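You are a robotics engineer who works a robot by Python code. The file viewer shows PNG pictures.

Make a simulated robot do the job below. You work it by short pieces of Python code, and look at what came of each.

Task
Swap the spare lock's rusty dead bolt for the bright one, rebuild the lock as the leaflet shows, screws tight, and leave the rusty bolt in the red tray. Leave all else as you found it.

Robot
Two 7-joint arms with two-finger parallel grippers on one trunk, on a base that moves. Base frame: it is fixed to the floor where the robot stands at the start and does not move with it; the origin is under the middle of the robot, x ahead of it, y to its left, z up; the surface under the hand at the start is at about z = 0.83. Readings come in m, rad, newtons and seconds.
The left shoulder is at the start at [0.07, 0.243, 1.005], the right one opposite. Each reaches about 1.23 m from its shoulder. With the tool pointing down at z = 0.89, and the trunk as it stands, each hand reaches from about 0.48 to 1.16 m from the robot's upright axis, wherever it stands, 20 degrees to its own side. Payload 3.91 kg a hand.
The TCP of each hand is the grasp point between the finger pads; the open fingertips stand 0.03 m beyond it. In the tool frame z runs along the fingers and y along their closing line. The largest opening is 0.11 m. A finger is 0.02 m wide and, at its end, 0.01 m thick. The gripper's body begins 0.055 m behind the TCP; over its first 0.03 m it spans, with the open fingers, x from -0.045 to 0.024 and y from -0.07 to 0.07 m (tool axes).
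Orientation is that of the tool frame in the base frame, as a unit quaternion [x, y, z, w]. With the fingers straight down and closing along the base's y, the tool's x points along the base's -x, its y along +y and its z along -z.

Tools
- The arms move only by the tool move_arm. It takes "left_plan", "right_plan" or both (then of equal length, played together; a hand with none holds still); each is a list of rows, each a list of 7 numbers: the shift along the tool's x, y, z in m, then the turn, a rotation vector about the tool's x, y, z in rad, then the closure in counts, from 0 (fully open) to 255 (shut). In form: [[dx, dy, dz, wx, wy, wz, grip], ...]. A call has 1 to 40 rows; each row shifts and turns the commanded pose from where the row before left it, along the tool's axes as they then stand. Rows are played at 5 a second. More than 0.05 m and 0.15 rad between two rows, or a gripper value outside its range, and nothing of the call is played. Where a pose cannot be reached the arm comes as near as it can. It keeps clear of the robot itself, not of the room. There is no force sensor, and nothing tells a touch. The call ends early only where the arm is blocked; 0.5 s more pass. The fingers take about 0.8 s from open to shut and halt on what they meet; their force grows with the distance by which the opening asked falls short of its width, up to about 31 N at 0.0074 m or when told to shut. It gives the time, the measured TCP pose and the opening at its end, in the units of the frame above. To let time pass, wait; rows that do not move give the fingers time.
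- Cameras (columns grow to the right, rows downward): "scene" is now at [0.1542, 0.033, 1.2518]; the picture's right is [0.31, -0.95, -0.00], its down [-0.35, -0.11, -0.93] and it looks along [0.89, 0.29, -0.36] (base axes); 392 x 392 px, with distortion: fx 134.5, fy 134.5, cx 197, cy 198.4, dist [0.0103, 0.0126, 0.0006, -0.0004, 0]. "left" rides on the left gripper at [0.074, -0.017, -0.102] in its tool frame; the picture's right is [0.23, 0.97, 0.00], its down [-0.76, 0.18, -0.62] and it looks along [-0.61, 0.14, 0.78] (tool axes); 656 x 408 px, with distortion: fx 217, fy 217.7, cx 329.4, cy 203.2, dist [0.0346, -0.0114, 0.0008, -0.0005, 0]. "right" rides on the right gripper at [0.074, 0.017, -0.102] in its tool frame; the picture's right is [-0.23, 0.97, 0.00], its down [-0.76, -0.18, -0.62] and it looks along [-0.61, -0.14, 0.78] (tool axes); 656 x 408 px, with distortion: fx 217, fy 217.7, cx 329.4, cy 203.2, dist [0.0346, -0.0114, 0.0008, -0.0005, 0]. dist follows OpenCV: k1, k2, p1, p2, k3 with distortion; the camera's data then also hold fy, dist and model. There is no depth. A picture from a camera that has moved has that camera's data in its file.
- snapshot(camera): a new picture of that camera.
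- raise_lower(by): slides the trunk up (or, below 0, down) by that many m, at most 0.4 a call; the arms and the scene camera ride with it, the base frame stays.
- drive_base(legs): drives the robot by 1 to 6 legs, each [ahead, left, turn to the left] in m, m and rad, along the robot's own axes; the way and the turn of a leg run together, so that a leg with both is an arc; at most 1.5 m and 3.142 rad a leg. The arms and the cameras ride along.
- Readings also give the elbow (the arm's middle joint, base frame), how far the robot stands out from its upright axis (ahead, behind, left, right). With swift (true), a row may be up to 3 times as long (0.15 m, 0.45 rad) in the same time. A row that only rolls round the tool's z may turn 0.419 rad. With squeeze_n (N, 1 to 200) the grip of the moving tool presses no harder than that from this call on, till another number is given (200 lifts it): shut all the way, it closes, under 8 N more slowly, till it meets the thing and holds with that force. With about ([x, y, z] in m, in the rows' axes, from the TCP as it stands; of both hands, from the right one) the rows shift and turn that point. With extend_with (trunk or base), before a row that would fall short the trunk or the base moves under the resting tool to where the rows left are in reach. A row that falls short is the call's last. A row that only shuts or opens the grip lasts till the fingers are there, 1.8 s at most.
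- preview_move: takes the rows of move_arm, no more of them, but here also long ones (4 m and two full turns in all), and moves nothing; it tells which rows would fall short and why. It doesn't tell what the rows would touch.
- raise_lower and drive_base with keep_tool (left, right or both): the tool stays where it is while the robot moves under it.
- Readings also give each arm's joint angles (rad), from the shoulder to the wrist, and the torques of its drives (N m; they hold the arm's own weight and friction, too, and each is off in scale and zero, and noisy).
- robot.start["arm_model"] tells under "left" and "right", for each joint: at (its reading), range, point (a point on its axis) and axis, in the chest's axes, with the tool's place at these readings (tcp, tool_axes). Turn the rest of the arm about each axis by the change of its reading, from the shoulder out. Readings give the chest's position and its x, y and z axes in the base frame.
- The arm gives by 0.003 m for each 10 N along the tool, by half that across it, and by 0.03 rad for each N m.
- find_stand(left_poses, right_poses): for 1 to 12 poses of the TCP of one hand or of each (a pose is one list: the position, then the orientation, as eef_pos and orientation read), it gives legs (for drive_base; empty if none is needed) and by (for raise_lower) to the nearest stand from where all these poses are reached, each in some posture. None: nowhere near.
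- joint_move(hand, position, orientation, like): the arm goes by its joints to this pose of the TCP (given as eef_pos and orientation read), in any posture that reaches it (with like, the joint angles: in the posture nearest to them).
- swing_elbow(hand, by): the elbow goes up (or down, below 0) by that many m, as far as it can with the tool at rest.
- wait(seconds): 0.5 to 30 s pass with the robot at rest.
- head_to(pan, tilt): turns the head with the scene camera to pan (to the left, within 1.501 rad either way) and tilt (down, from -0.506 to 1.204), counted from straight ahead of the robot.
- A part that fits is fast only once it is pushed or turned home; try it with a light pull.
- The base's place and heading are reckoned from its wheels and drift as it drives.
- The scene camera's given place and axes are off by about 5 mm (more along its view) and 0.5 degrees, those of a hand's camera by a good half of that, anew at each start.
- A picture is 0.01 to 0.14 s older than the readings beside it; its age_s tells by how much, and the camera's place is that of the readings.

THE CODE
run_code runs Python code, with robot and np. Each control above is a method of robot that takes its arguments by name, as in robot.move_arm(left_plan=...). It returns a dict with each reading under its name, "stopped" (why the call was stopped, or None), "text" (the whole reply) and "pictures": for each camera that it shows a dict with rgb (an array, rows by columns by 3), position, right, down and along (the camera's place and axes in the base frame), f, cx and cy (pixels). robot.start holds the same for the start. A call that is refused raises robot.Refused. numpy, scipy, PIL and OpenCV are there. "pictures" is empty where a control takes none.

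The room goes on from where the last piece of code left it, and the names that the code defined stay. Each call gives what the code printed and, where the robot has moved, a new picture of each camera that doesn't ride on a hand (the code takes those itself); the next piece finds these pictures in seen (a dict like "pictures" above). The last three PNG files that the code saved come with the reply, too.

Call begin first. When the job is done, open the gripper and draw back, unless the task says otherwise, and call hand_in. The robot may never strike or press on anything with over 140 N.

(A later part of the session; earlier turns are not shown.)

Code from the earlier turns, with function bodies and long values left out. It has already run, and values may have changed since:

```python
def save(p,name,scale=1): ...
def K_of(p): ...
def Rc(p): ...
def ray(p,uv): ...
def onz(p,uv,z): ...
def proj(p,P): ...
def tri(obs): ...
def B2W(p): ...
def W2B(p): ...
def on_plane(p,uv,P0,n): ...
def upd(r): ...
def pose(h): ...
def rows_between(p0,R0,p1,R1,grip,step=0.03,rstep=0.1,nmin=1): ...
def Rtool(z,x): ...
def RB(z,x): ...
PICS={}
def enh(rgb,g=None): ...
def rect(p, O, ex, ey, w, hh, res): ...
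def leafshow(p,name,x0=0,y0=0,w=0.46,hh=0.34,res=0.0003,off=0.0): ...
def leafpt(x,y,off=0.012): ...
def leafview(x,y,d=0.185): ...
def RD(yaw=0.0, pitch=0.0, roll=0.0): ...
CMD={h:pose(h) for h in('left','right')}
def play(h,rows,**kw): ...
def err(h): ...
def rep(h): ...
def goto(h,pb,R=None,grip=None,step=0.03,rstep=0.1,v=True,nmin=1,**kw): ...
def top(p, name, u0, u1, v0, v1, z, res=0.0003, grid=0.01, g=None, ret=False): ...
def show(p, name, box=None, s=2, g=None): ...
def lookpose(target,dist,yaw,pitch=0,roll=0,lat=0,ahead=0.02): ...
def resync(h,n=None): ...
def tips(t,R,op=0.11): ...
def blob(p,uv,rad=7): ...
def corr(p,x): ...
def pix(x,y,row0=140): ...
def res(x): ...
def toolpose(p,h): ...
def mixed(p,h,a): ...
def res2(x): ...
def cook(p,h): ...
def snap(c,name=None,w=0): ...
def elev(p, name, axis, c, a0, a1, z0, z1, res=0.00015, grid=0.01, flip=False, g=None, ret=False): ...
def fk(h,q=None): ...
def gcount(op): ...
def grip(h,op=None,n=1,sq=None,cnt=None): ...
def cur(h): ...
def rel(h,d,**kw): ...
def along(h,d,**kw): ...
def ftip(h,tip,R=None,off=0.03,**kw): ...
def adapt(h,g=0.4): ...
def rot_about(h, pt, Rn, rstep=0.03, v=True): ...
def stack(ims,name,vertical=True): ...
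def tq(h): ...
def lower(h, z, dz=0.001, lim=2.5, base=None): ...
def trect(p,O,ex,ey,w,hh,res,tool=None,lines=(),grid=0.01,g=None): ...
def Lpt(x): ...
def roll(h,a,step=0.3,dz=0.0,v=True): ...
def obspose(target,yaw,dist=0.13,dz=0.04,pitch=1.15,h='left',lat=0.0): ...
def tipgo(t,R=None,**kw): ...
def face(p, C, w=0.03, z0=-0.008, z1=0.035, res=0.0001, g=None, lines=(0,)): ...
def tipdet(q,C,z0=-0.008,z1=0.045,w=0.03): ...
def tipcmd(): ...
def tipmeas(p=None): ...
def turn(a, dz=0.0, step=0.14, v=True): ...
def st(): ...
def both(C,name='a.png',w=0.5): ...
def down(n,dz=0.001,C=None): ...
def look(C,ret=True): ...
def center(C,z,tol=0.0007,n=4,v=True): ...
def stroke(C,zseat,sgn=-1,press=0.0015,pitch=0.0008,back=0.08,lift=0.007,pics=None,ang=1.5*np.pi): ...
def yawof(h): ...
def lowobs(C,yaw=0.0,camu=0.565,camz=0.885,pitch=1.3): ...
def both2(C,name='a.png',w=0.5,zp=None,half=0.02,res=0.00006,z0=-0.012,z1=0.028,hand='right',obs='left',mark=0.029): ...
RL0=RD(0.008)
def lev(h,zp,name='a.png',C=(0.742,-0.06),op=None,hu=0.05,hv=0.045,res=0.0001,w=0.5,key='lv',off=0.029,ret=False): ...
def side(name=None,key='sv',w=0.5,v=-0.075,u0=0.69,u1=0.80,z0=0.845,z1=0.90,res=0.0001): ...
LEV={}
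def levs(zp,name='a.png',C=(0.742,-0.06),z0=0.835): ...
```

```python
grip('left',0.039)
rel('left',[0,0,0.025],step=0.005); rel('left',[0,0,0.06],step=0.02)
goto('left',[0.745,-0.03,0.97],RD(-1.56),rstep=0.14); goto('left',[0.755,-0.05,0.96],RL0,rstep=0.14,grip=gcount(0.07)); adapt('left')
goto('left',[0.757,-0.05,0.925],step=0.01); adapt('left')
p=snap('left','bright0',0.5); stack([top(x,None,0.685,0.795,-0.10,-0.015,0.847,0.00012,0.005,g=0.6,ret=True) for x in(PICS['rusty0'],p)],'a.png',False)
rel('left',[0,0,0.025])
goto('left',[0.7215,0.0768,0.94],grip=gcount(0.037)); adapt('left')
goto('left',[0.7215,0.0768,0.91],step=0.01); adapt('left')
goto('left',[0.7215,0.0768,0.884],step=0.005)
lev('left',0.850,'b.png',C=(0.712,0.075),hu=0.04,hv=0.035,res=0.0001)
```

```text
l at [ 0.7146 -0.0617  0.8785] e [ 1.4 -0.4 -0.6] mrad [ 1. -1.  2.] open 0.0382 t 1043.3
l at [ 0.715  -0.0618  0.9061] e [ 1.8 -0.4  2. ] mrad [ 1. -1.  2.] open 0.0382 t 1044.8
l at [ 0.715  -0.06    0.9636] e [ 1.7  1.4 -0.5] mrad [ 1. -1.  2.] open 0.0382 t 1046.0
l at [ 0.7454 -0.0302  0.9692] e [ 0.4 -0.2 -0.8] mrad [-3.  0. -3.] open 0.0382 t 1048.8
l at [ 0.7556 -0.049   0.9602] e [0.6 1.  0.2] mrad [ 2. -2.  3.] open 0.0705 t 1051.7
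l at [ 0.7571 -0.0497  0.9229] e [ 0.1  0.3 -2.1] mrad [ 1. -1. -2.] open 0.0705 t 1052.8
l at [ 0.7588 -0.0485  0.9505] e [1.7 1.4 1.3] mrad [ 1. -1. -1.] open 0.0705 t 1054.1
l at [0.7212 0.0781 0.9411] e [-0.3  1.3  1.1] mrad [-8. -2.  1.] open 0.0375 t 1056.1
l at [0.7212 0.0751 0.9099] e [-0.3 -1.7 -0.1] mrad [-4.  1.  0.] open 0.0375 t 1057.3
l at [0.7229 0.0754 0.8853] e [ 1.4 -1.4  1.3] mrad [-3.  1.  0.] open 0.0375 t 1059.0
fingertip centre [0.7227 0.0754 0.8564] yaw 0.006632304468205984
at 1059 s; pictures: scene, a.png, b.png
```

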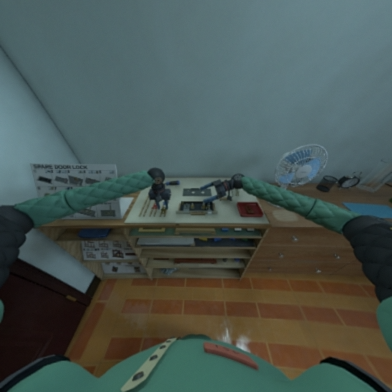

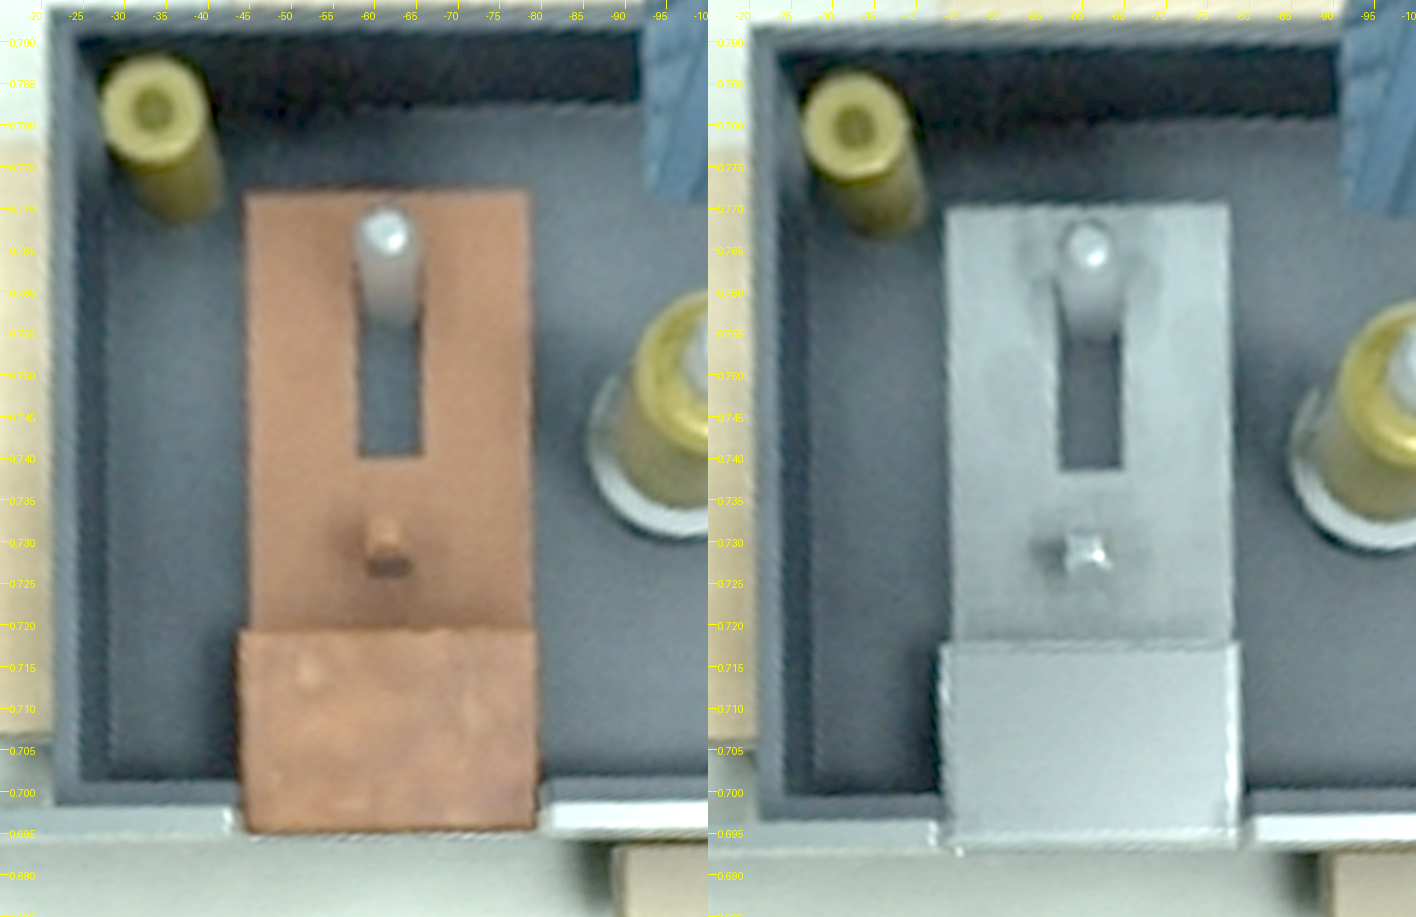

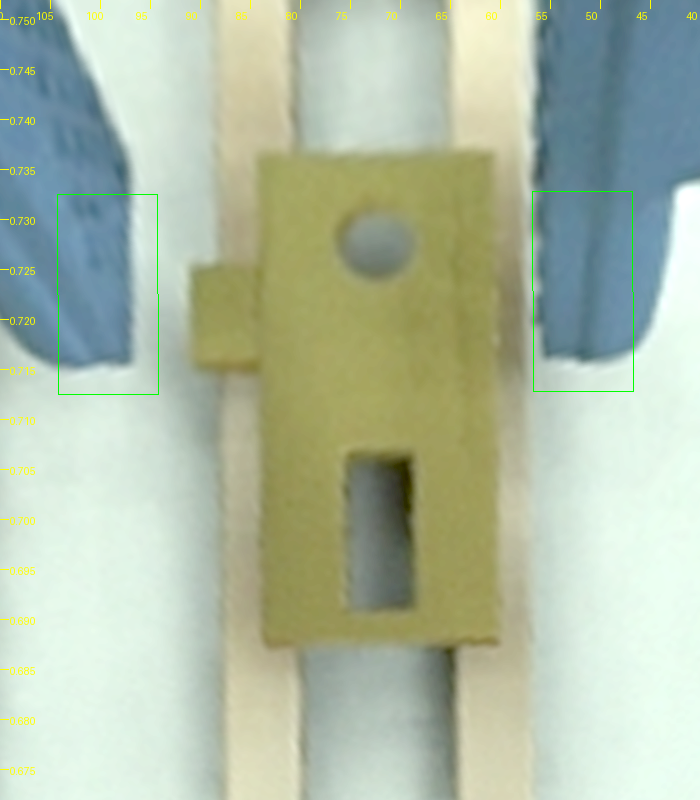

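```python
grip('left',0.034)
rel('left',[-0.0005,0.0002,-0.004],step=0.002)
lev('left',0.850,'a.png',C=(0.712,0.075),hu=0.04,hv=0.035,res=0.0001)
def touch(h,zmin,dz=0.001,dt=2.2,lim=1.8,verbose=True):
    # go down until shoulder and elbow torques drop and the height lags; returns the commanded height of first touch
    T=[tq(h)];E=[err(h)[0][2]]
    while cur(h)[2]>zmin+1e-5:
        rel(h,[0,0,-min(dz,cur(h)[2]-zmin)],v=False); t=tq(h); e=err(h)[0][2]
        base=np.mean(T[:max(1,len(T)-1)],0); d=(base[0]-t[0]); d2=base[2]-t[2]; de=e-np.mean(E[:max(1,len(E)-1)])
        if verbose: print('  cmd %.4f meas %.4f  dT %.1f %.1f de %.1f'%(cur(h)[2],W2B(pose(h)[0])[2],d,d2,de))
        T.append(t);E.append(e)
        if d+1.5*d2>2*dt*1.2 and de>0.3 or de>lim+1.5: return cur(h)[2]+max(0,(d+1.5*d2)/2/2.4)*0.001
    return None
zc=touch('left',0.872); print(zc)
```

```text
l at [0.7232 0.0773 0.8862] e [1.7 0.5 2.2] mrad [-3.  1.  0.] open 0.0343 t 1060.0
l at [0.7207 0.0767 0.8803] e [-0.3 -0.3  0.3] mrad [-3.  1.  0.] open 0.0343 t 1060.9
fingertip centre [0.7204 0.077  0.8517] yaw 0.006642649255187187
  cmd 0.8790 meas 0.8791  dT 0.1 0.1 de -0.3
  cmd 0.8780 meas 0.8786  dT -0.3 0.5 de 0.2
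  cmd 0.8770 meas 0.8776  dT 0.1 -0.3 de 0.4
  cmd 0.8760 meas 0.8769  dT 0.5 0.0 de 0.5
  cmd 0.8750 meas 0.8760  dT -0.0 0.2 de 0.6
  cmd 0.8740 meas 0.8759  dT 2.5 1.5 de 1.4
  cmd 0.8730 meas 0.8759  dT 3.0 2.7 de 2.3
0.8744595486111111
at 1065 s; pictures: scene, a.png
```

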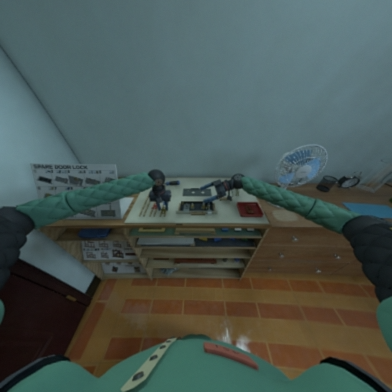

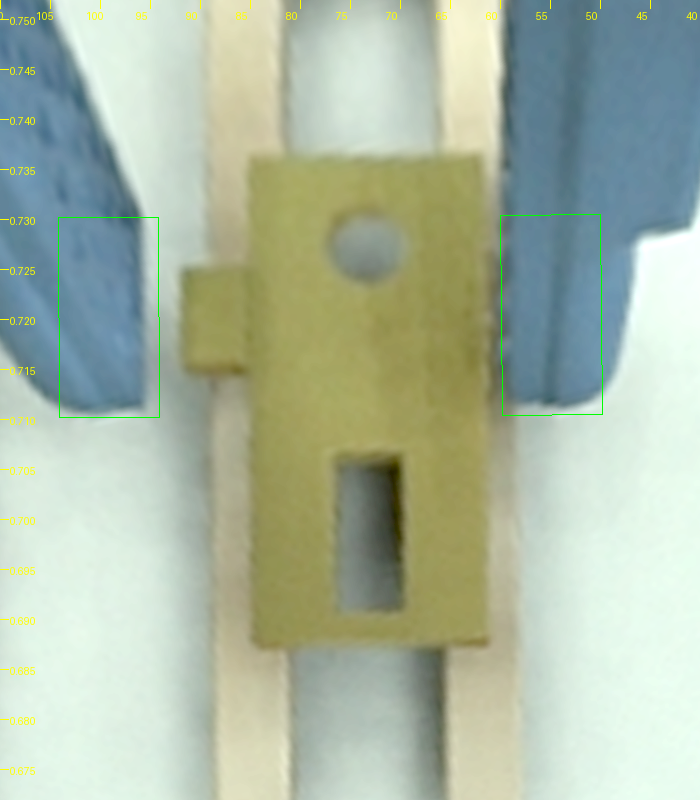

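```python
goto('left',[cur('left')[0]+0.0015,cur('left')[1],0.8759])
grip('left',cnt=255,sq=20)
rel('left',[0,0,0.015],step=0.003); rel('left',[0,0,0.05],step=0.015)
goto('left',[0.7545,-0.058,0.94],step=0.025); adapt('left')
goto('left',[0.7545,-0.058,0.915],step=0.008); adapt('left')
goto('left',[0.7545,-0.058,0.8965],step=0.004)
def levs(zp,name='a.png',C=(0.745,-0.06),z0=0.835):
    i1=lev('left',zp,None,C=C,hu=0.035,hv=0.04,ret=True); i2=side(u0=0.715,u1=0.79,z0=z0,z1=z0+0.07,w=0,v=-0.0615); stack([i1,i2.resize((i2.width,i1.height))],name,False)
levs(0.8705)
```

```text
l at [0.7236 0.0782 0.8769] e [1.1 1.2 1. ] mrad [-4.  3. -2.] open 0.0345 t 1065.6
l at [0.722  0.0769 0.8786] e [-0.5 -0.1  2.7] mrad [ 5. -5. -4.] open 0.0306 t 1066.4
l at [0.7239 0.0753 0.8916] e [ 1.4 -1.7  0.7] mrad [ 3. -4. -4.] open 0.0306 t 1067.8
l at [0.7217 0.0773 0.9425] e [-0.8  0.3  1.6] mrad [ 3. -2. -4.] open 0.0306 t 1069.2
l at [ 0.7544 -0.0589  0.9394] e [-0.1 -0.9 -0.6] mrad [ 5. -5. -4.] open 0.0306 t 1071.3
l at [ 0.756  -0.0582  0.9145] e [ 1.5 -0.2 -0.5] mrad [ 3. -3. -0.] open 0.0306 t 1072.4
l at [ 0.755  -0.0571  0.8983] e [0.5 0.9 1.8] mrad [ 2. -2. -0.] open 0.0306 t 1074.0
fingertip centre [ 0.7544 -0.0571  0.8687] yaw 0.006874357219847161
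at 1075 s; pictures: scene, a.png
```

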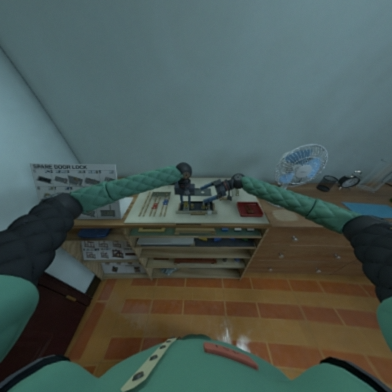

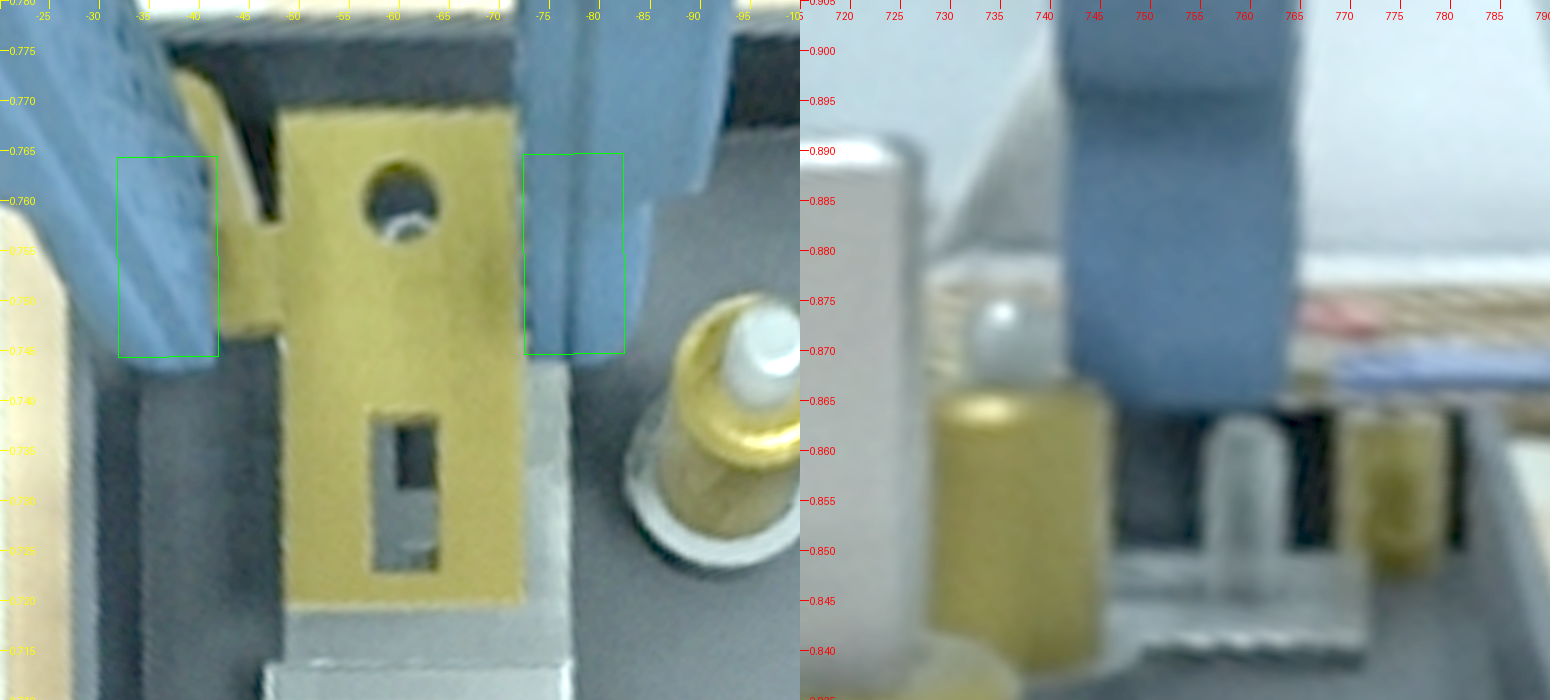

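```python
rel('left',[0.0003,0,-0.003],step=0.0015)
zc=touch('left',cur('left')[2]-0.007,dz=0.0014); print(zc)
levs(0.860)
```

```text
l at [ 0.7567 -0.0574  0.8961] e [1.9 0.6 2.6] mrad [ 2. -2. -2.] open 0.0306 t 1075.6
  cmd 0.8921 meas 0.8925  dT -1.4 -0.4 de -2.2
  cmd 0.8907 meas 0.8918  dT -1.0 -0.4 de -1.5
  cmd 0.8893 meas 0.8900  dT -0.7 -0.4 de -0.8
  cmd 0.8879 meas 0.8883  dT 0.0 -0.2 de -1.0
  cmd 0.8865 meas 0.8852  dT -0.0 -0.5 de -2.5
None
fingertip centre [ 0.7539 -0.0592  0.8565] yaw 0.007980418790272717
at 1079 s; pictures: scene, a.png
```

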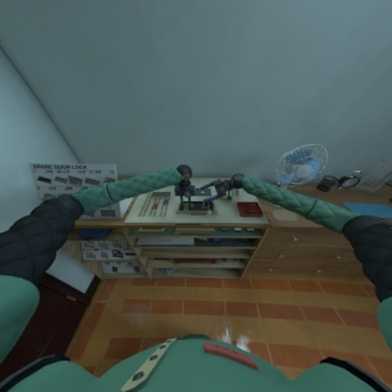

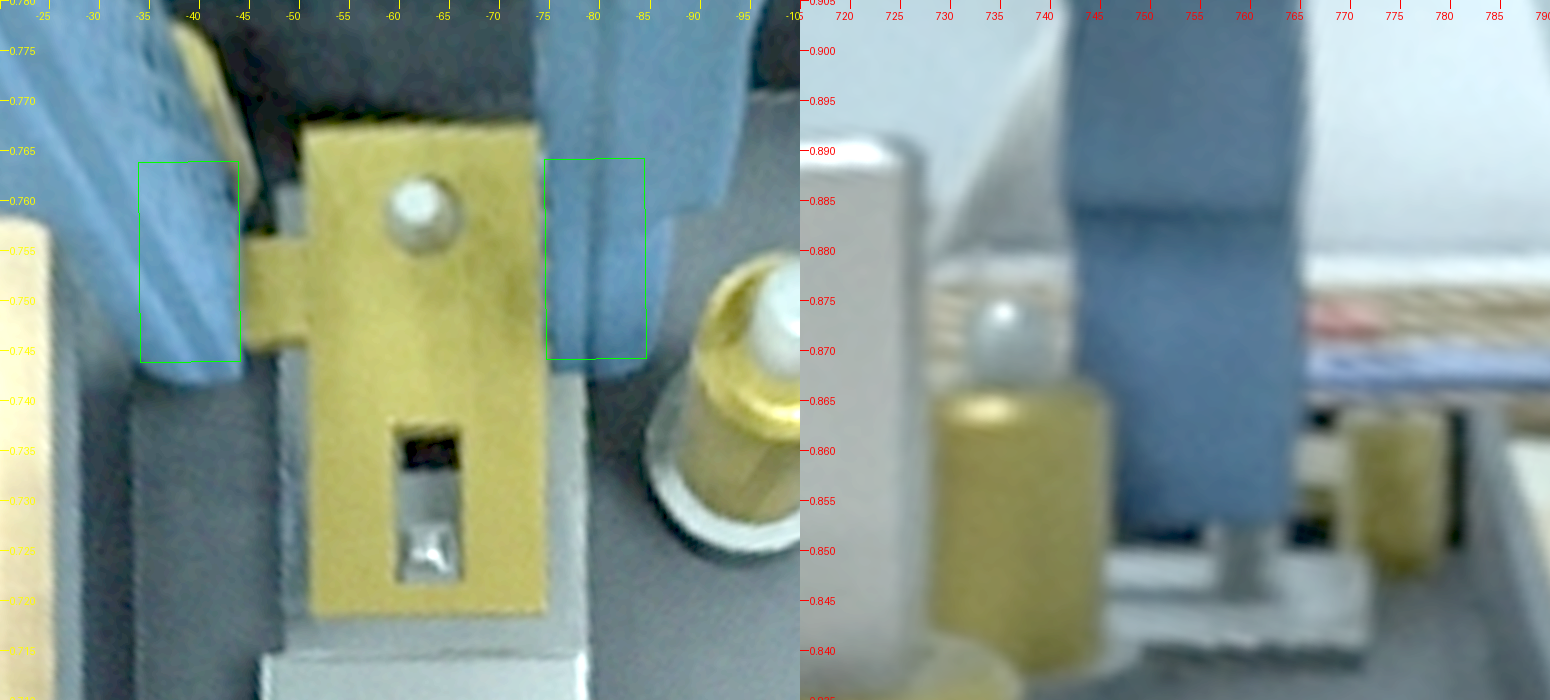

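```python
zc=touch('left',0.872,dz=0.0012); print(zc)
levs(0.850)
```

```text
cmd 0.8853 meas 0.8848  dT 0.8 0.4 de 0.7
  cmd 0.8841 meas 0.8847  dT 0.6 1.0 de 1.8
  cmd 0.8829 meas 0.8833  dT 0.4 0.5 de 1.2
  cmd 0.8817 meas 0.8818  dT -0.3 -0.8 de 0.5
  cmd 0.8805 meas 0.8814  dT -1.0 -0.0 de 1.1
  cmd 0.8793 meas 0.8801  dT -0.3 0.4 de 0.9
  cmd 0.8781 meas 0.8786  dT -0.5 0.3 de 0.4
  cmd 0.8769 meas 0.8785  dT 0.7 0.5 de 1.4
  cmd 0.8757 meas 0.8765  dT 0.1 -0.1 de 0.6
  cmd 0.8745 meas 0.8760  dT 1.4 1.0 de 1.1
  cmd 0.8733 meas 0.8760  dT 4.4 2.5 de 2.3
0.8749935416666672
fingertip centre [ 0.7545 -0.0569  0.8466] yaw 0.005062813795821519
at 1085 s; pictures: scene, a.png
```

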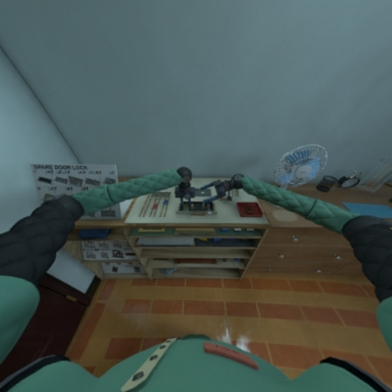

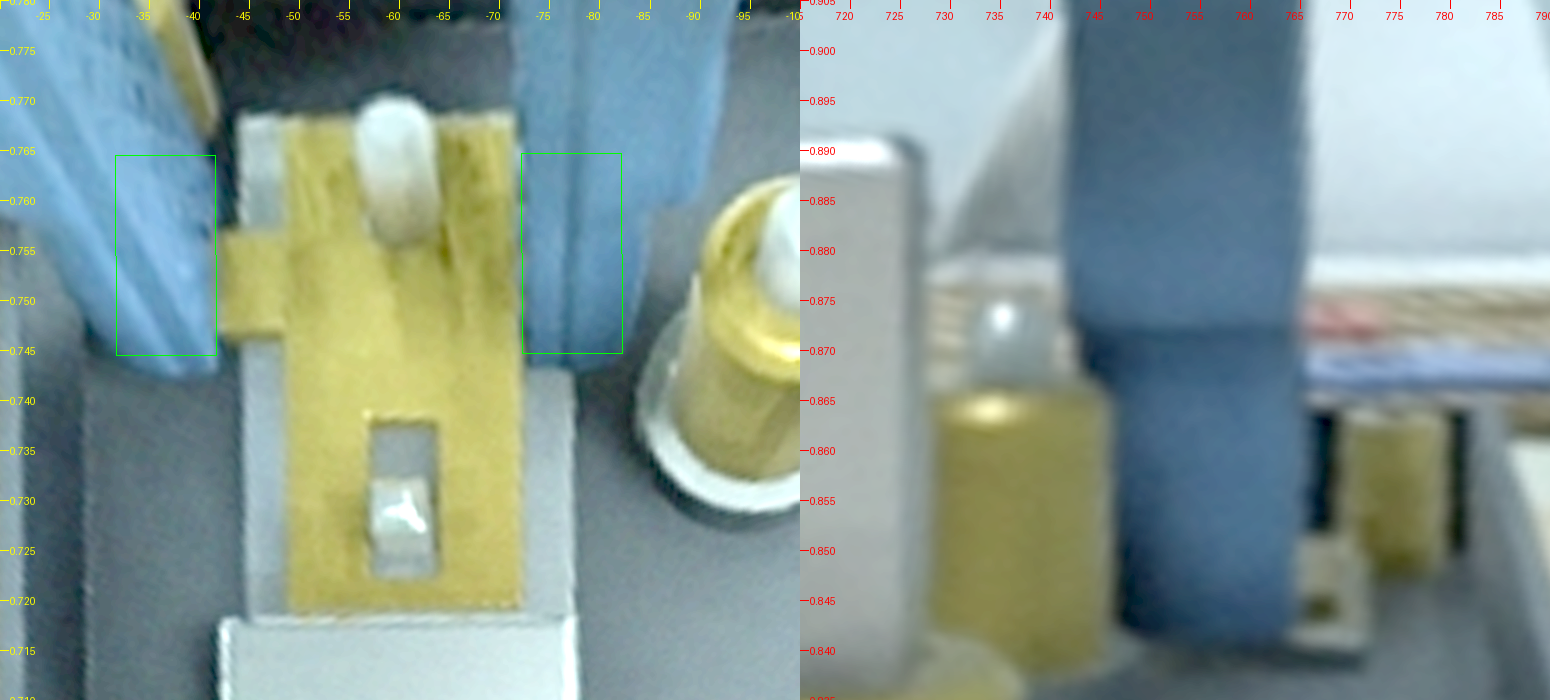

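```python
print(cur('left'), CMD)
```

```text
[ 0.7548 -0.058   0.8733] {'left': (array([0.7365, 0.175 , 0.8733]), Rotation.from_matrix(array([[-0.95  , -0.3122,  0.0046],
                            [-0.3122,  0.95  ,  0.0008],
                            [-0.0046, -0.0007, -1.    ]]))), 'right': (array([0.7927, 0.0621, 0.934 ]), Rotation.from_matrix(array([[ 0.1511, -0.909 , -0.3885],
                            [-0.3294, -0.4169,  0.8472],
                            [-0.932 , -0.    , -0.3624]])))}
at 1085 s; pictures: none, as the robot has not moved
```

```python
rel('left',[0,0,0.0015]); grip('left',0.033); rel('left',[0,0,0.012],step=0.004); rel('left',[0,0,0.03]); adapt('left')
levs(0.850,'a.png'); snap('left','y_in'); show(PICS['y_in'],'b.png') if 'show' in globals() else None
print(LEV.keys()); print({k:v for k,v in LEV.items()})
```

```text
0.3881],
                            [-0.3294, -0.4164,  0.8474],
                            [-0.9321,  0.0001, -0.3623]]))), 'open': 0.1098}}, 'up': ({'position': array([0.6752, 0.1372, 0.9981]), 'right': array([-0.5241,  0.8516, -0.0045]), 'down': array([0.6571, 0.4077, 0.634 ]), 'along': array([ 0.5417,  0.3294, -0.7733]), 'f': 217.0, 'cx': 329.4, 'cy': 203.2, 'fy': 217.7, 'dist': array([ 0.0346, -0.0114,  0.0008, -0.0005,  0.    ]), 'model': 'radial', 'age_s': 0.122, 'rgb': array([[[109, 124, 115],
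        [108, 122, 113],
        [109, 124, 114],
        ...,
        [120, 137, 125],
        [120, 137, 126],
        [119, 136, 125]],

       [[110, 124, 115],
        [108, 123, 113],
        [109, 123, 114],
        ...,
        [120, 137, 125],
        [118, 135, 123],
        [120, 136, 124]],

       [[110, 125, 115],
        [108, 123, 113],
        [109, 123, 114],
        ...,
        [120, 137, 125],
        [120, 137, 124],
        [121, 138, 125]],

       ...,

       [[ 30,  39,  46],
        [ 32,  40,  47],
        [ 31,  40,  47],
        ...,
        [ 69,  87,  88],
        [ 71,  89,  91],
        [ 69,  87,  88]],

       [[ 30,  39,  45],
        [ 30,  39,  45],
        [ 30,  39,  45],
        ...,
        [ 71,  89,  91],
        [ 70,  88,  90],
        [ 70,  88,  89]],

       [[ 30,  38,  44],
        [ 31,  39,  45],
        [ 31,  39,  45],
        ...,
        [ 70,  88,  90],
        [ 71,  89,  90],
        [ 71,  89,  89]]], shape=(408, 656, 3), dtype=uint8), 'tcp': (array([0.7381, 0.1744, 0.8954]), Rotation.from_matrix(array([[-0.9494, -0.314 ,  0.0043],
                            [-0.314 ,  0.9494, -0.0013],
                            [-0.0036, -0.0026, -1.    ]]))), 'cmd': (array([0.7377, 0.1751, 0.8961]), Rotation.from_matrix(array([[-0.9494, -0.314 ,  0.0005],
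                            [-0.314 ,  0.9494, -0.0018],
                            [ 0.0001, -0.0019, -1.    ]]))), 'open': 0.0304, 'tool': (array([0.7378, 0.1745, 0.8952]), Rotation.from_matrix(array([[-0.9499, -0.3126,  0.0031],
                            [-0.3126,  0.9499,  0.0004],
                            [-0.003 , -0.0006, -1.    ]]))), 'hand': 'left', 'raw': {'position': array([0.6729, 0.1352, 0.9983]), 'right': array([-0.5206,  0.8538, -0.0023]), 'down': array([0.6658, 0.4076, 0.625 ]), 'along': array([ 0.5345,  0.3238, -0.7807]), 'f': 217.0, 'cx': 329.4, 'cy': 203.2, 'fy': 217.7, 'dist': array([ 0.0346, -0.0114,  0.0008, -0.0005,  0.    ]), 'model': 'radial', 'age_s': 0.122, 'rgb': array([[[109, 124, 115],
        [108, 122, 113],
        [109, 124, 114],
        ...,
        [120, 137, 125],
        [120, 137, 126],
        [119, 136, 125]],

       [[110, 124, 115],
        [108, 123, 113],
        [109, 123, 114],
        ...,
        [120, 137, 125],
        [118, 135, 123],
        [120, 136, 124]],

       [[110, 125, 115],
        [108, 123, 113],
        [109, 123, 114],
        ...,
        [120, 137, 125],
        [120, 137, 124],
        [121, 138, 125]],

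       ...,

       [[ 30,  39,  46],
        [ 32,  40,  47],
        [ 31,  40,  47],
        ...,
        [ 69,  87,  88],
        [ 71,  89,  91],
        [ 69,  87,  88]],

       [[ 30,  39,  45],
        [ 30,  39,  45],
        [ 30,  39,  45],
        ...,
        [ 71,  89,  91],
        [ 70,  88,  90],
        [ 70,  88,  89]],

       [[ 30,  38,  44],
        [ 31,  39,  45],
        [ 31,  39,  45],
        ...,
        [ 70,  88,  90],
        [ 71,  89,  90],
        [ 71,  89,  89]]], shape=(408, 656, 3), dtype=uint8), 'tcp': (array([0.7381, 0.1744, 0.8954]), Rotation.from_matrix(array([[-0.9494, -0.314 ,  0.0043],
                            [-0.314 ,  0.9494, -0.0013],
                            [-0.0036, -0.0026, -1.    ]]))), 'cmd': (array([0.7377, 0.1751, 0.8961]), Rotation.from_matrix(array([[-0.9494, -0.314 ,  0.0005],
                            [-0.314 ,  0.9494, -0.0018],
                            [ 0.0001, -0.0019, -1.    ]]))), 'open': 0.0304}}, {'position': array([ 0.828 , -0.0514,  0.9037]), 'right': array([-0.9223, -0.3213,  0.2148]), 'down': array([ 0.2889, -0.2041,  0.9354]), 'along': array([-0.2567,  0.9247,  0.281 ]), 'f': 217.0, 'cx': 329.4, 'cy': 203.2, 'fy': 217.7, 'dist': array([ 0.0346, -0.0114,  0.0008, -0.0005,  0.    ]), 'model': 'radial', 'age_s': 0.095, 'rgb': array([[[ 53,  69,  72],
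        [ 52,  68,  71],
        [ 52,  68,  70],
        ...,
        [101, 125, 137],
        [102, 125, 137],
        [105, 127, 139]],

       [[ 52,  67,  70],
        [ 52,  68,  71],
        [ 52,  67,  70],
        ...,
        [102, 125, 137],
        [102, 125, 137],
        [103, 126, 138]],

       [[ 53,  69,  72],
        [ 53,  68,  72],
        [ 52,  67,  71],
        ...,
        [103, 126, 138],
        [102, 125, 138],
        [103, 126, 138]],

       ...,

       [[ 91, 113, 122],
        [ 91, 112, 121],
        [ 91, 113, 122],
        ...,
        [ 25,  29,  30],
        [ 25,  29,  30],
        [ 23,  28,  28]],

       [[ 90, 112, 121],
        [ 89, 111, 120],
        [ 90, 113, 121],
        ...,
        [ 22,  27,  28],
        [ 24,  28,  30],
        [ 23,  28,  29]],

       [[ 90, 112, 120],
        [ 90, 112, 120],
        [ 90, 113, 121],
        ...,
        [ 23,  27,  28],
        [ 23,  27,  29],
        [ 24,  29,  30]]], shape=(408, 656, 3), dtype=uint8), 'tcp': (array([0.7921, 0.0699, 0.9328]), Rotation.from_matrix(array([[ 0.1502, -0.9095, -0.3875],
                            [-0.3296, -0.4157,  0.8477],
                            [-0.9321,  0.0004, -0.3622]]))), 'cmd': (array([0.7902, 0.0712, 0.9333]), Rotation.from_matrix(array([[ 0.1507, -0.9092, -0.3881],
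                            [-0.3294, -0.4164,  0.8474],
                            [-0.9321,  0.0001, -0.3623]]))), 'open': 0.1098, 'tool': (array([0.7909, 0.0704, 0.9327]), Rotation.from_matrix(array([[ 0.1511, -0.9101, -0.3858],
                            [-0.3303, -0.4143,  0.8481],
                            [-0.9317, -0.0007, -0.3632]]))), 'hand': 'right', 'raw': {'position': array([ 0.825 , -0.0476,  0.9016]), 'right': array([-0.9206, -0.3283,  0.2112]), 'down': array([ 0.2872, -0.2032,  0.9361]), 'along': array([-0.2644,  0.9225,  0.2814]), 'f': 217.0, 'cx': 329.4, 'cy': 203.2, 'fy': 217.7, 'dist': array([ 0.0346, -0.0114,  0.0008, -0.0005,  0.    ]), 'model': 'radial', 'age_s': 0.095, 'rgb': array([[[ 53,  69,  72],
        [ 52,  68,  71],
        [ 52,  68,  70],
        ...,
        [101, 125, 137],
        [102, 125, 137],
        [105, 127, 139]],

       [[ 52,  67,  70],
        [ 52,  68,  71],
        [ 52,  67,  70],
        ...,
        [102, 125, 137],
        [102, 125, 137],
        [103, 126, 138]],

       [[ 53,  69,  72],
        [ 53,  68,  72],
        [ 52,  67,  71],
        ...,
        [103, 126, 138],
        [102, 125, 138],
        [103, 126, 138]],

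       ...,

       [[ 91, 113, 122],
        [ 91, 112, 121],
        [ 91, 113, 122],
        ...,
        [ 25,  29,  30],
        [ 25,  29,  30],
        [ 23,  28,  28]],

       [[ 90, 112, 121],
        [ 89, 111, 120],
        [ 90, 113, 121],
        ...,
        [ 22,  27,  28],
        [ 24,  28,  30],
        [ 23,  28,  29]],

       [[ 90, 112, 120],
        [ 90, 112, 120],
        [ 90, 113, 121],
        ...,
        [ 23,  27,  28],
        [ 23,  27,  29],
        [ 24,  29,  30]]], shape=(408, 656, 3), dtype=uint8), 'tcp': (array([0.7921, 0.0699, 0.9328]), Rotation.from_matrix(array([[ 0.1502, -0.9095, -0.3875],
                            [-0.3296, -0.4157,  0.8477],
                            [-0.9321,  0.0004, -0.3622]]))), 'cmd': (array([0.7902, 0.0712, 0.9333]), Rotation.from_matrix(array([[ 0.1507, -0.9092, -0.3881],
                            [-0.3294, -0.4164,  0.8474],
                            [-0.9321,  0.0001, -0.3623]]))), 'open': 0.1098}}, array([ 0.756 , -0.0583,  0.8961])), 'rest': array([0.722 , 0.0763, 0.877 ])}}
at 1089 s; pictures: scene, a.png, b.png
```

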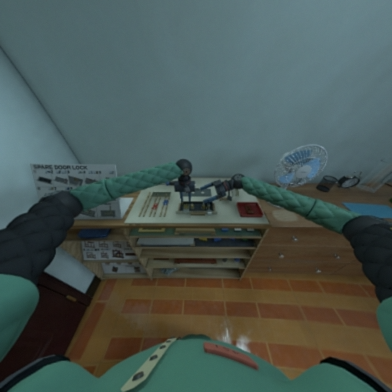

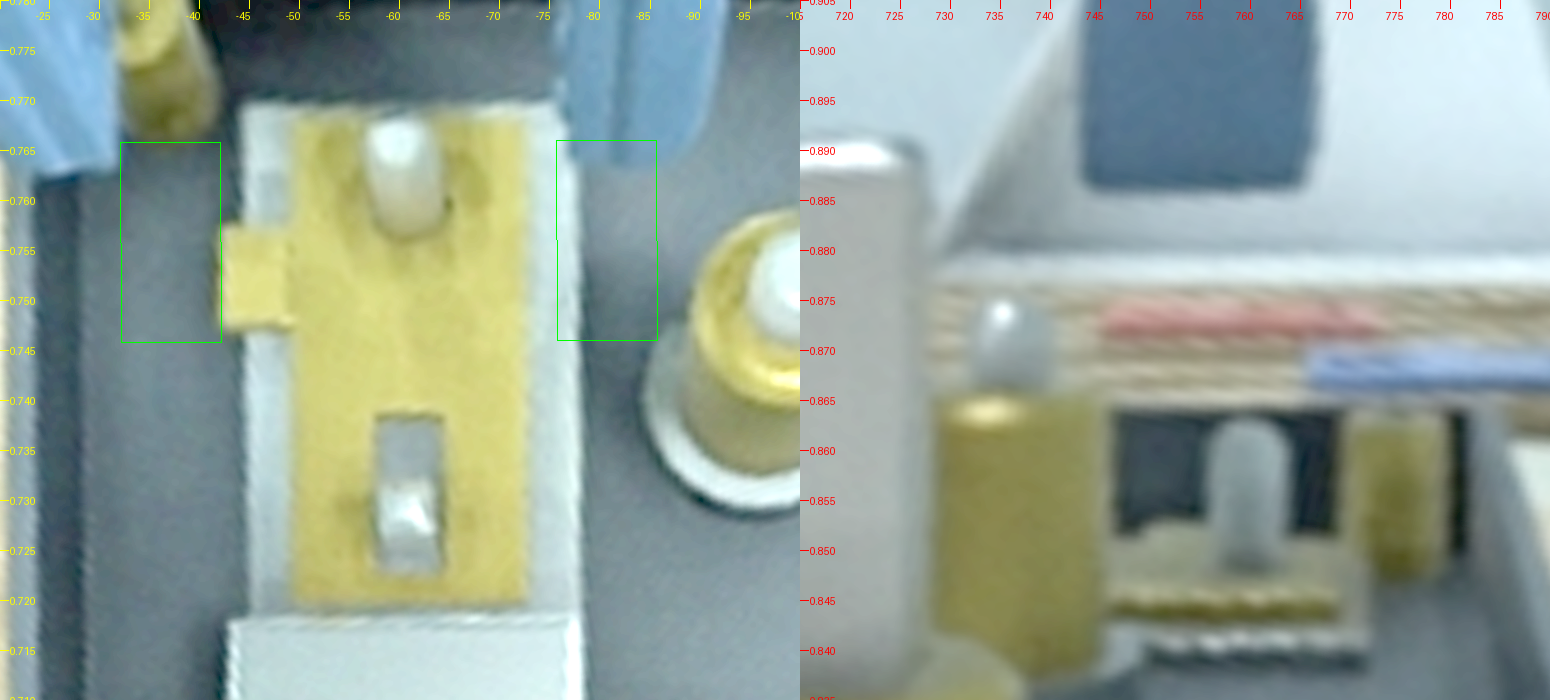

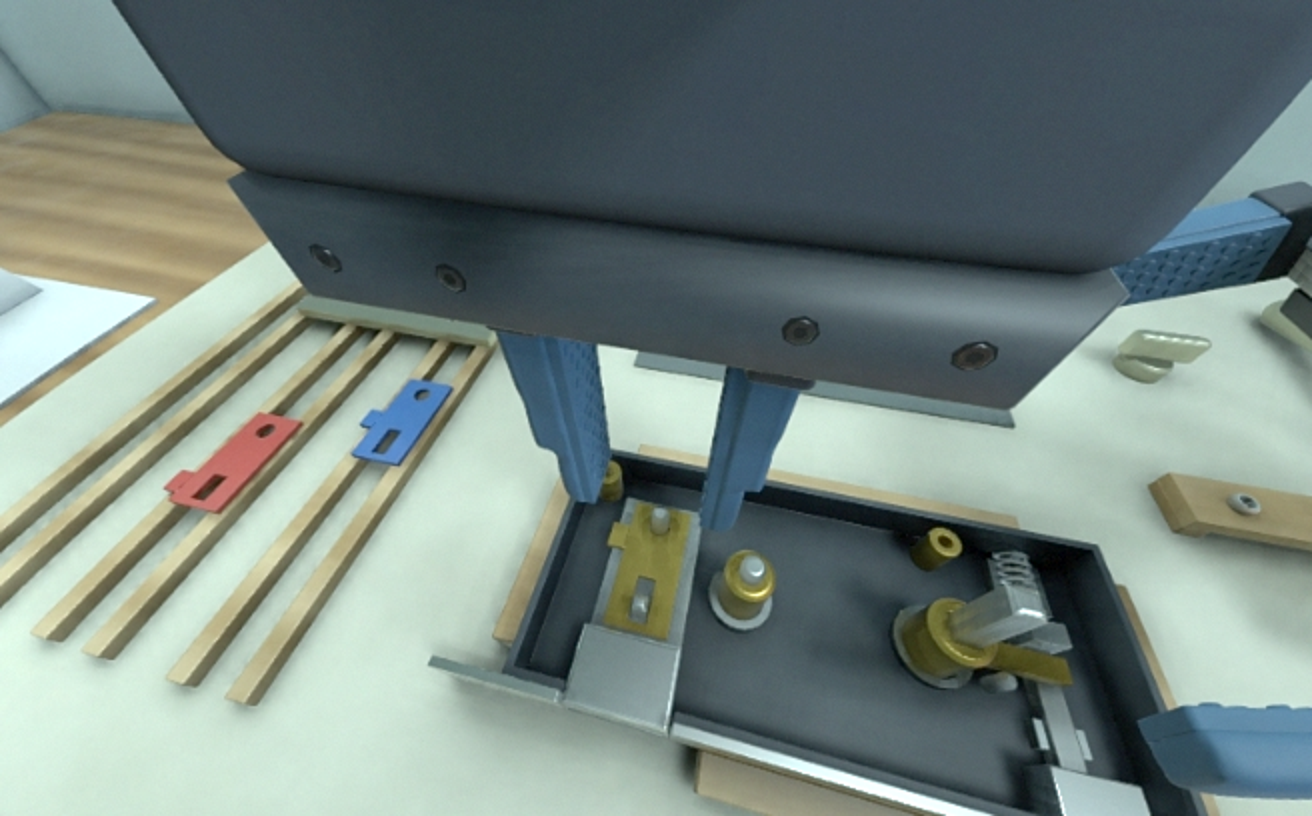

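```python
print({k:(list(v.keys()) if isinstance(v,dict) else type(v)) for k,v in LEV.items()})
for k,v in LEV.items():
    if isinstance(v,dict): print(k,'rest',v.get('rest'))
goto('left',[0.756,-0.058,0.945],RL0); goto('left',[0.799,0.0735,0.945],RL0,grip=gcount(0.031)); goto('left',[0.799,0.0735,0.892],RL0); adapt('left'); goto('left',[0.799,0.0735,0.887],RL0)
lev('left',0.8505,'a.png',C=(0.785,0.0735),hu=0.04,hv=0.04)
```

```text
{'red': ['seat', 'pic', 'side', 'up', 'rest'], 'blue': ['seat', 'pic', 'side', 'up', 'rest'], 'yellow': ['seat', 'pic', 'side', 'up', 'rest']}
red rest [0.76   0.1335 0.8758]
blue rest [0.8    0.074  0.8738]
yellow rest [0.722  0.0763 0.877 ]
l at [ 0.755  -0.0599  0.9447] e [-1.  -1.9 -0.3] mrad [-1. -6. -3.] open 0.0336 t 1089.5
l at [0.7964 0.074  0.9429] e [-2.6  0.5 -2.1] mrad [-0. -2. -3.] open 0.0316 t 1091.5
l at [0.7944 0.0756 0.8883] e [-4.6  2.1 -3.7] mrad [-0. -2. -1.] open 0.0316 t 1092.3
l at [0.7965 0.0738 0.8862] e [-2.5  0.3 -0.8] mrad [-0. -2. -5.] open 0.0316 t 1092.9
fingertip centre [0.7965 0.0734 0.8572] yaw 0.006697298774455118
at 1093 s; pictures: scene, a.png
```

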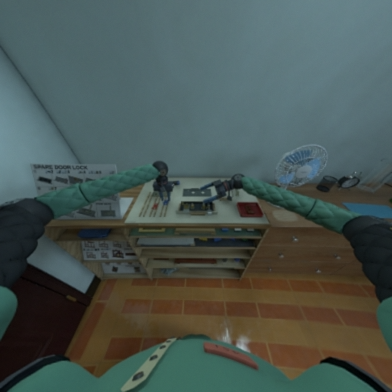

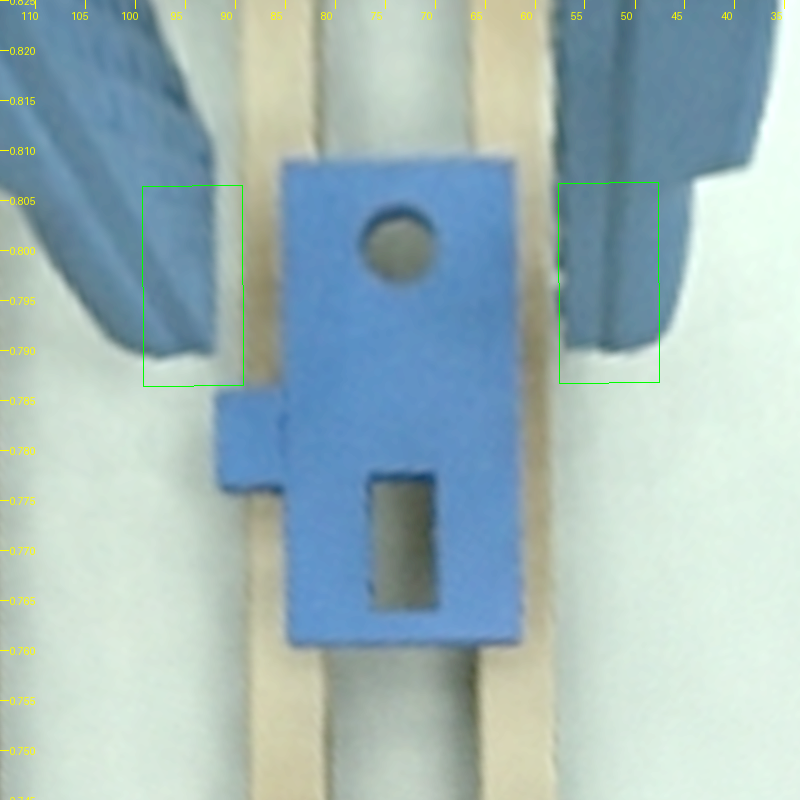

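```python
grip('left',0.029); goto('left',[0.8003,0.0735,0.882],RL0); adapt('left'); print(cur('left'))
rel('left',[0,0,-0.002])
lev('left',0.8505,'a.png',C=(0.785,0.0735),hu=0.04,hv=0.04)
```

```text
l at [0.7967 0.0737 0.8866] e [-2.3  0.2 -0.4] mrad [-0. -0. -5.] open 0.0285 t 1094.2
l at [0.7986 0.0734 0.8802] e [-1.7 -0.1 -1.8] mrad [ 0.  2. -3.] open 0.0285 t 1094.7
[0.7996 0.0735 0.8813]
l at [0.8008 0.0722 0.88  ] e [ 1.2 -1.2  0.7] mrad [-0. -1. -2.] open 0.0285 t 1095.4
fingertip centre [0.8004 0.0729 0.8509] yaw 0.0036530767986199184
at 1096 s; pictures: scene, a.png
```

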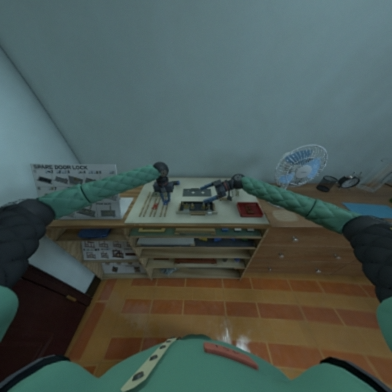

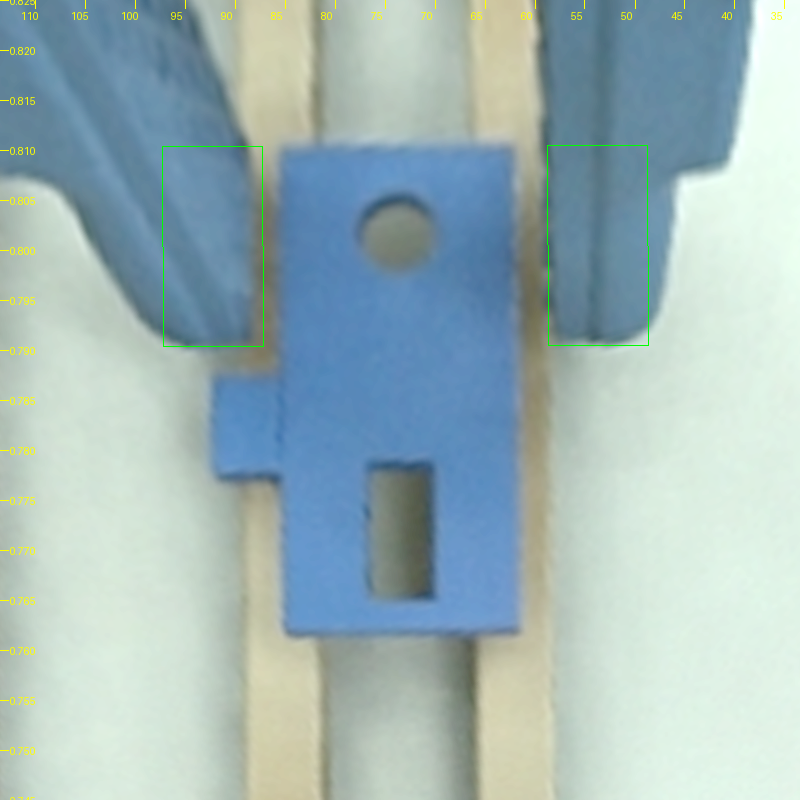

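```python
rel('left',[-0.0005,0,0],v=False)
zt=touch('left',0.872,dz=0.001); print(zt)
lev('left',0.8505,'a.png',C=(0.785,0.0735),hu=0.04,hv=0.04)
```

```text
cmd 0.8783 meas 0.8800  dT 0.5 -0.2 de 1.0
  cmd 0.8773 meas 0.8800  dT 0.6 -0.2 de 2.0
  cmd 0.8763 meas 0.8782  dT 0.6 -0.8 de 0.7
  cmd 0.8753 meas 0.8777  dT -0.2 -0.5 de 0.7
  cmd 0.8743 meas 0.8778  dT 0.2 -0.3 de 1.8
  cmd 0.8733 meas 0.8759  dT 0.1 -0.2 de 0.7
  cmd 0.8723 meas 0.8757  dT 2.2 2.0 de 1.3
0.8733824305555555
fingertip centre [0.801  0.0725 0.8466] yaw 0.0038571474262461174
at 1100 s; pictures: scene, a.png
```

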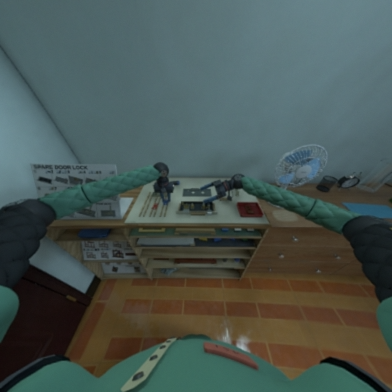

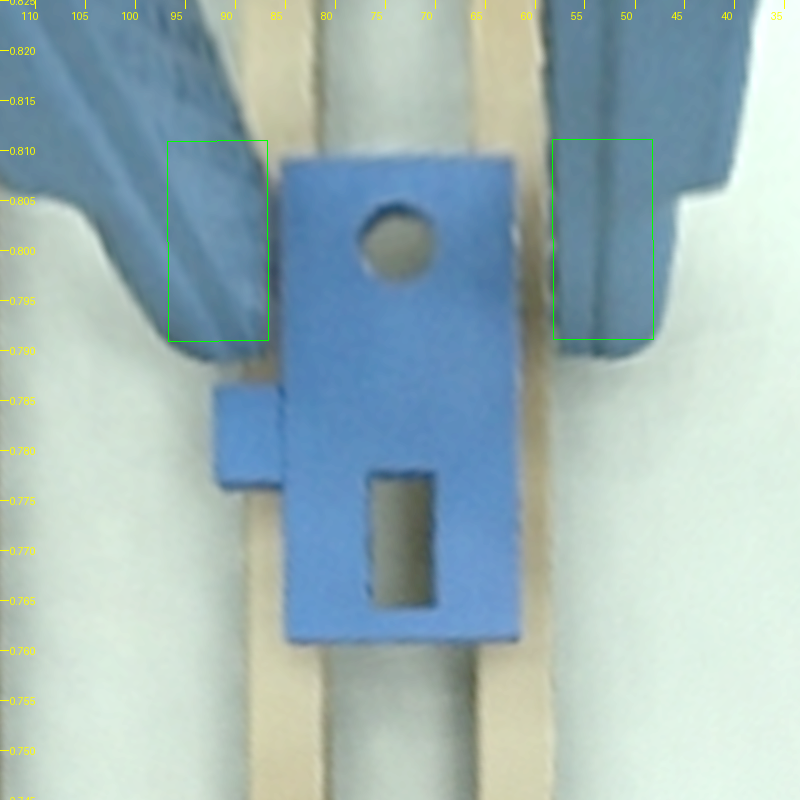

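```python
rel('left',[0,0,0.0018],v=False); rel('left',[-0.002,0.0006,0]); 
lev('left',0.8505,'a.png',C=(0.785,0.0735),hu=0.04,hv=0.04)
```

```text
l at [0.7991 0.0735 0.8775] e [ 2.  -0.5  3.4] mrad [-0. -1. -2.] open 0.0285 t 1100.7
fingertip centre [0.7989 0.0736 0.8487] yaw 0.004274983138127899
at 1101 s; pictures: scene, a.png
```

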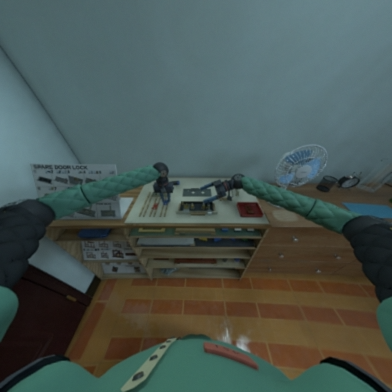

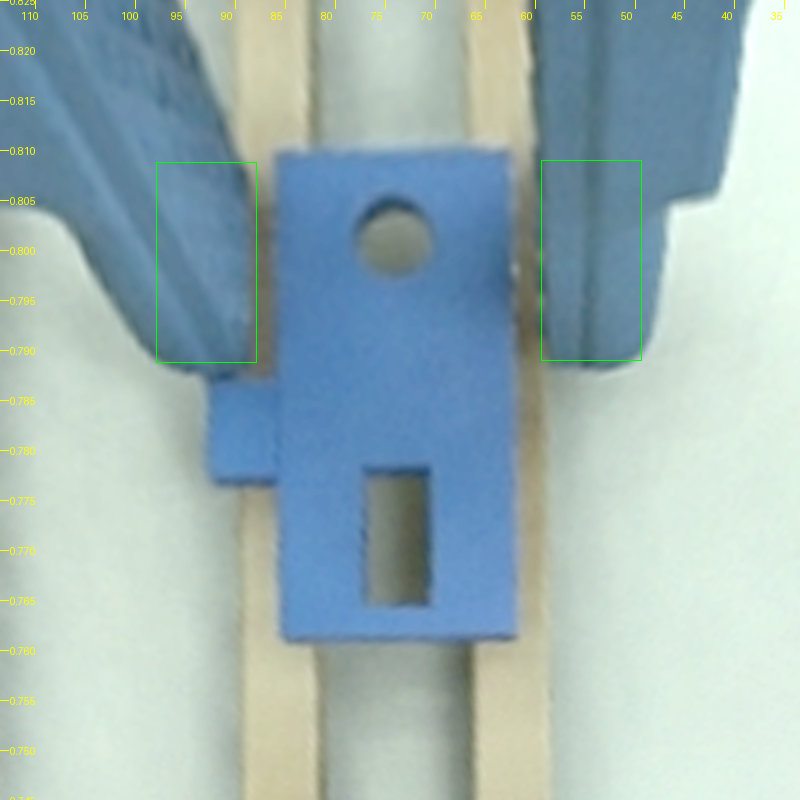

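```python
rel('left',[0.0004,0,-0.0014]); print(tq('left'))
```

```text
l at [0.7998 0.0738 0.8759] e [ 2.3 -0.2  3.2] mrad [-0. -1. -2.] open 0.0285 t 1101.8
[46.09  6.49 17.81  4.27 -0.15 -0.17 -0.08]
at 1102 s; pictures: scene
```

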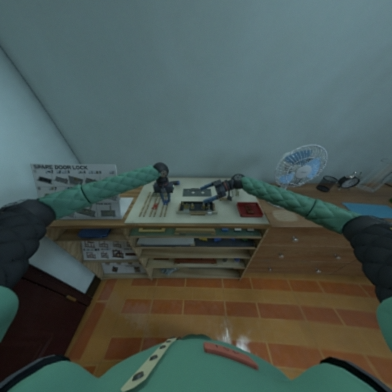

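```python
grip('left',cnt=255,sq=20); rel('left',[0,0,0.004],step=0.002); rel('left',[0,0,0.012],step=0.006); adapt('left')
p=snap('left','bl_up'); zt=W2B(p['tool'][0])[2]; print(zt)
lev('left',zt-0.0255,'a.png',C=(0.785,0.0735),hu=0.04,hv=0.04)
```

```text
l at [0.7999 0.0738 0.8759] e [ 2.4 -0.3  3.2] mrad [ 0.  1. -2.] open 0.0238 t 1102.6
l at [0.7996 0.072  0.8791] e [ 2.1 -2.   2.4] mrad [ 0.  1. -2.] open 0.0238 t 1103.5
l at [0.8007 0.0741 0.8908] e [3.2 0.  2.1] mrad [ 0.  1. -2.] open 0.0238 t 1104.3
0.8908646349474695
fingertip centre [0.7996 0.0745 0.8615] yaw 0.004554917165971272
at 1105 s; pictures: scene, a.png
```

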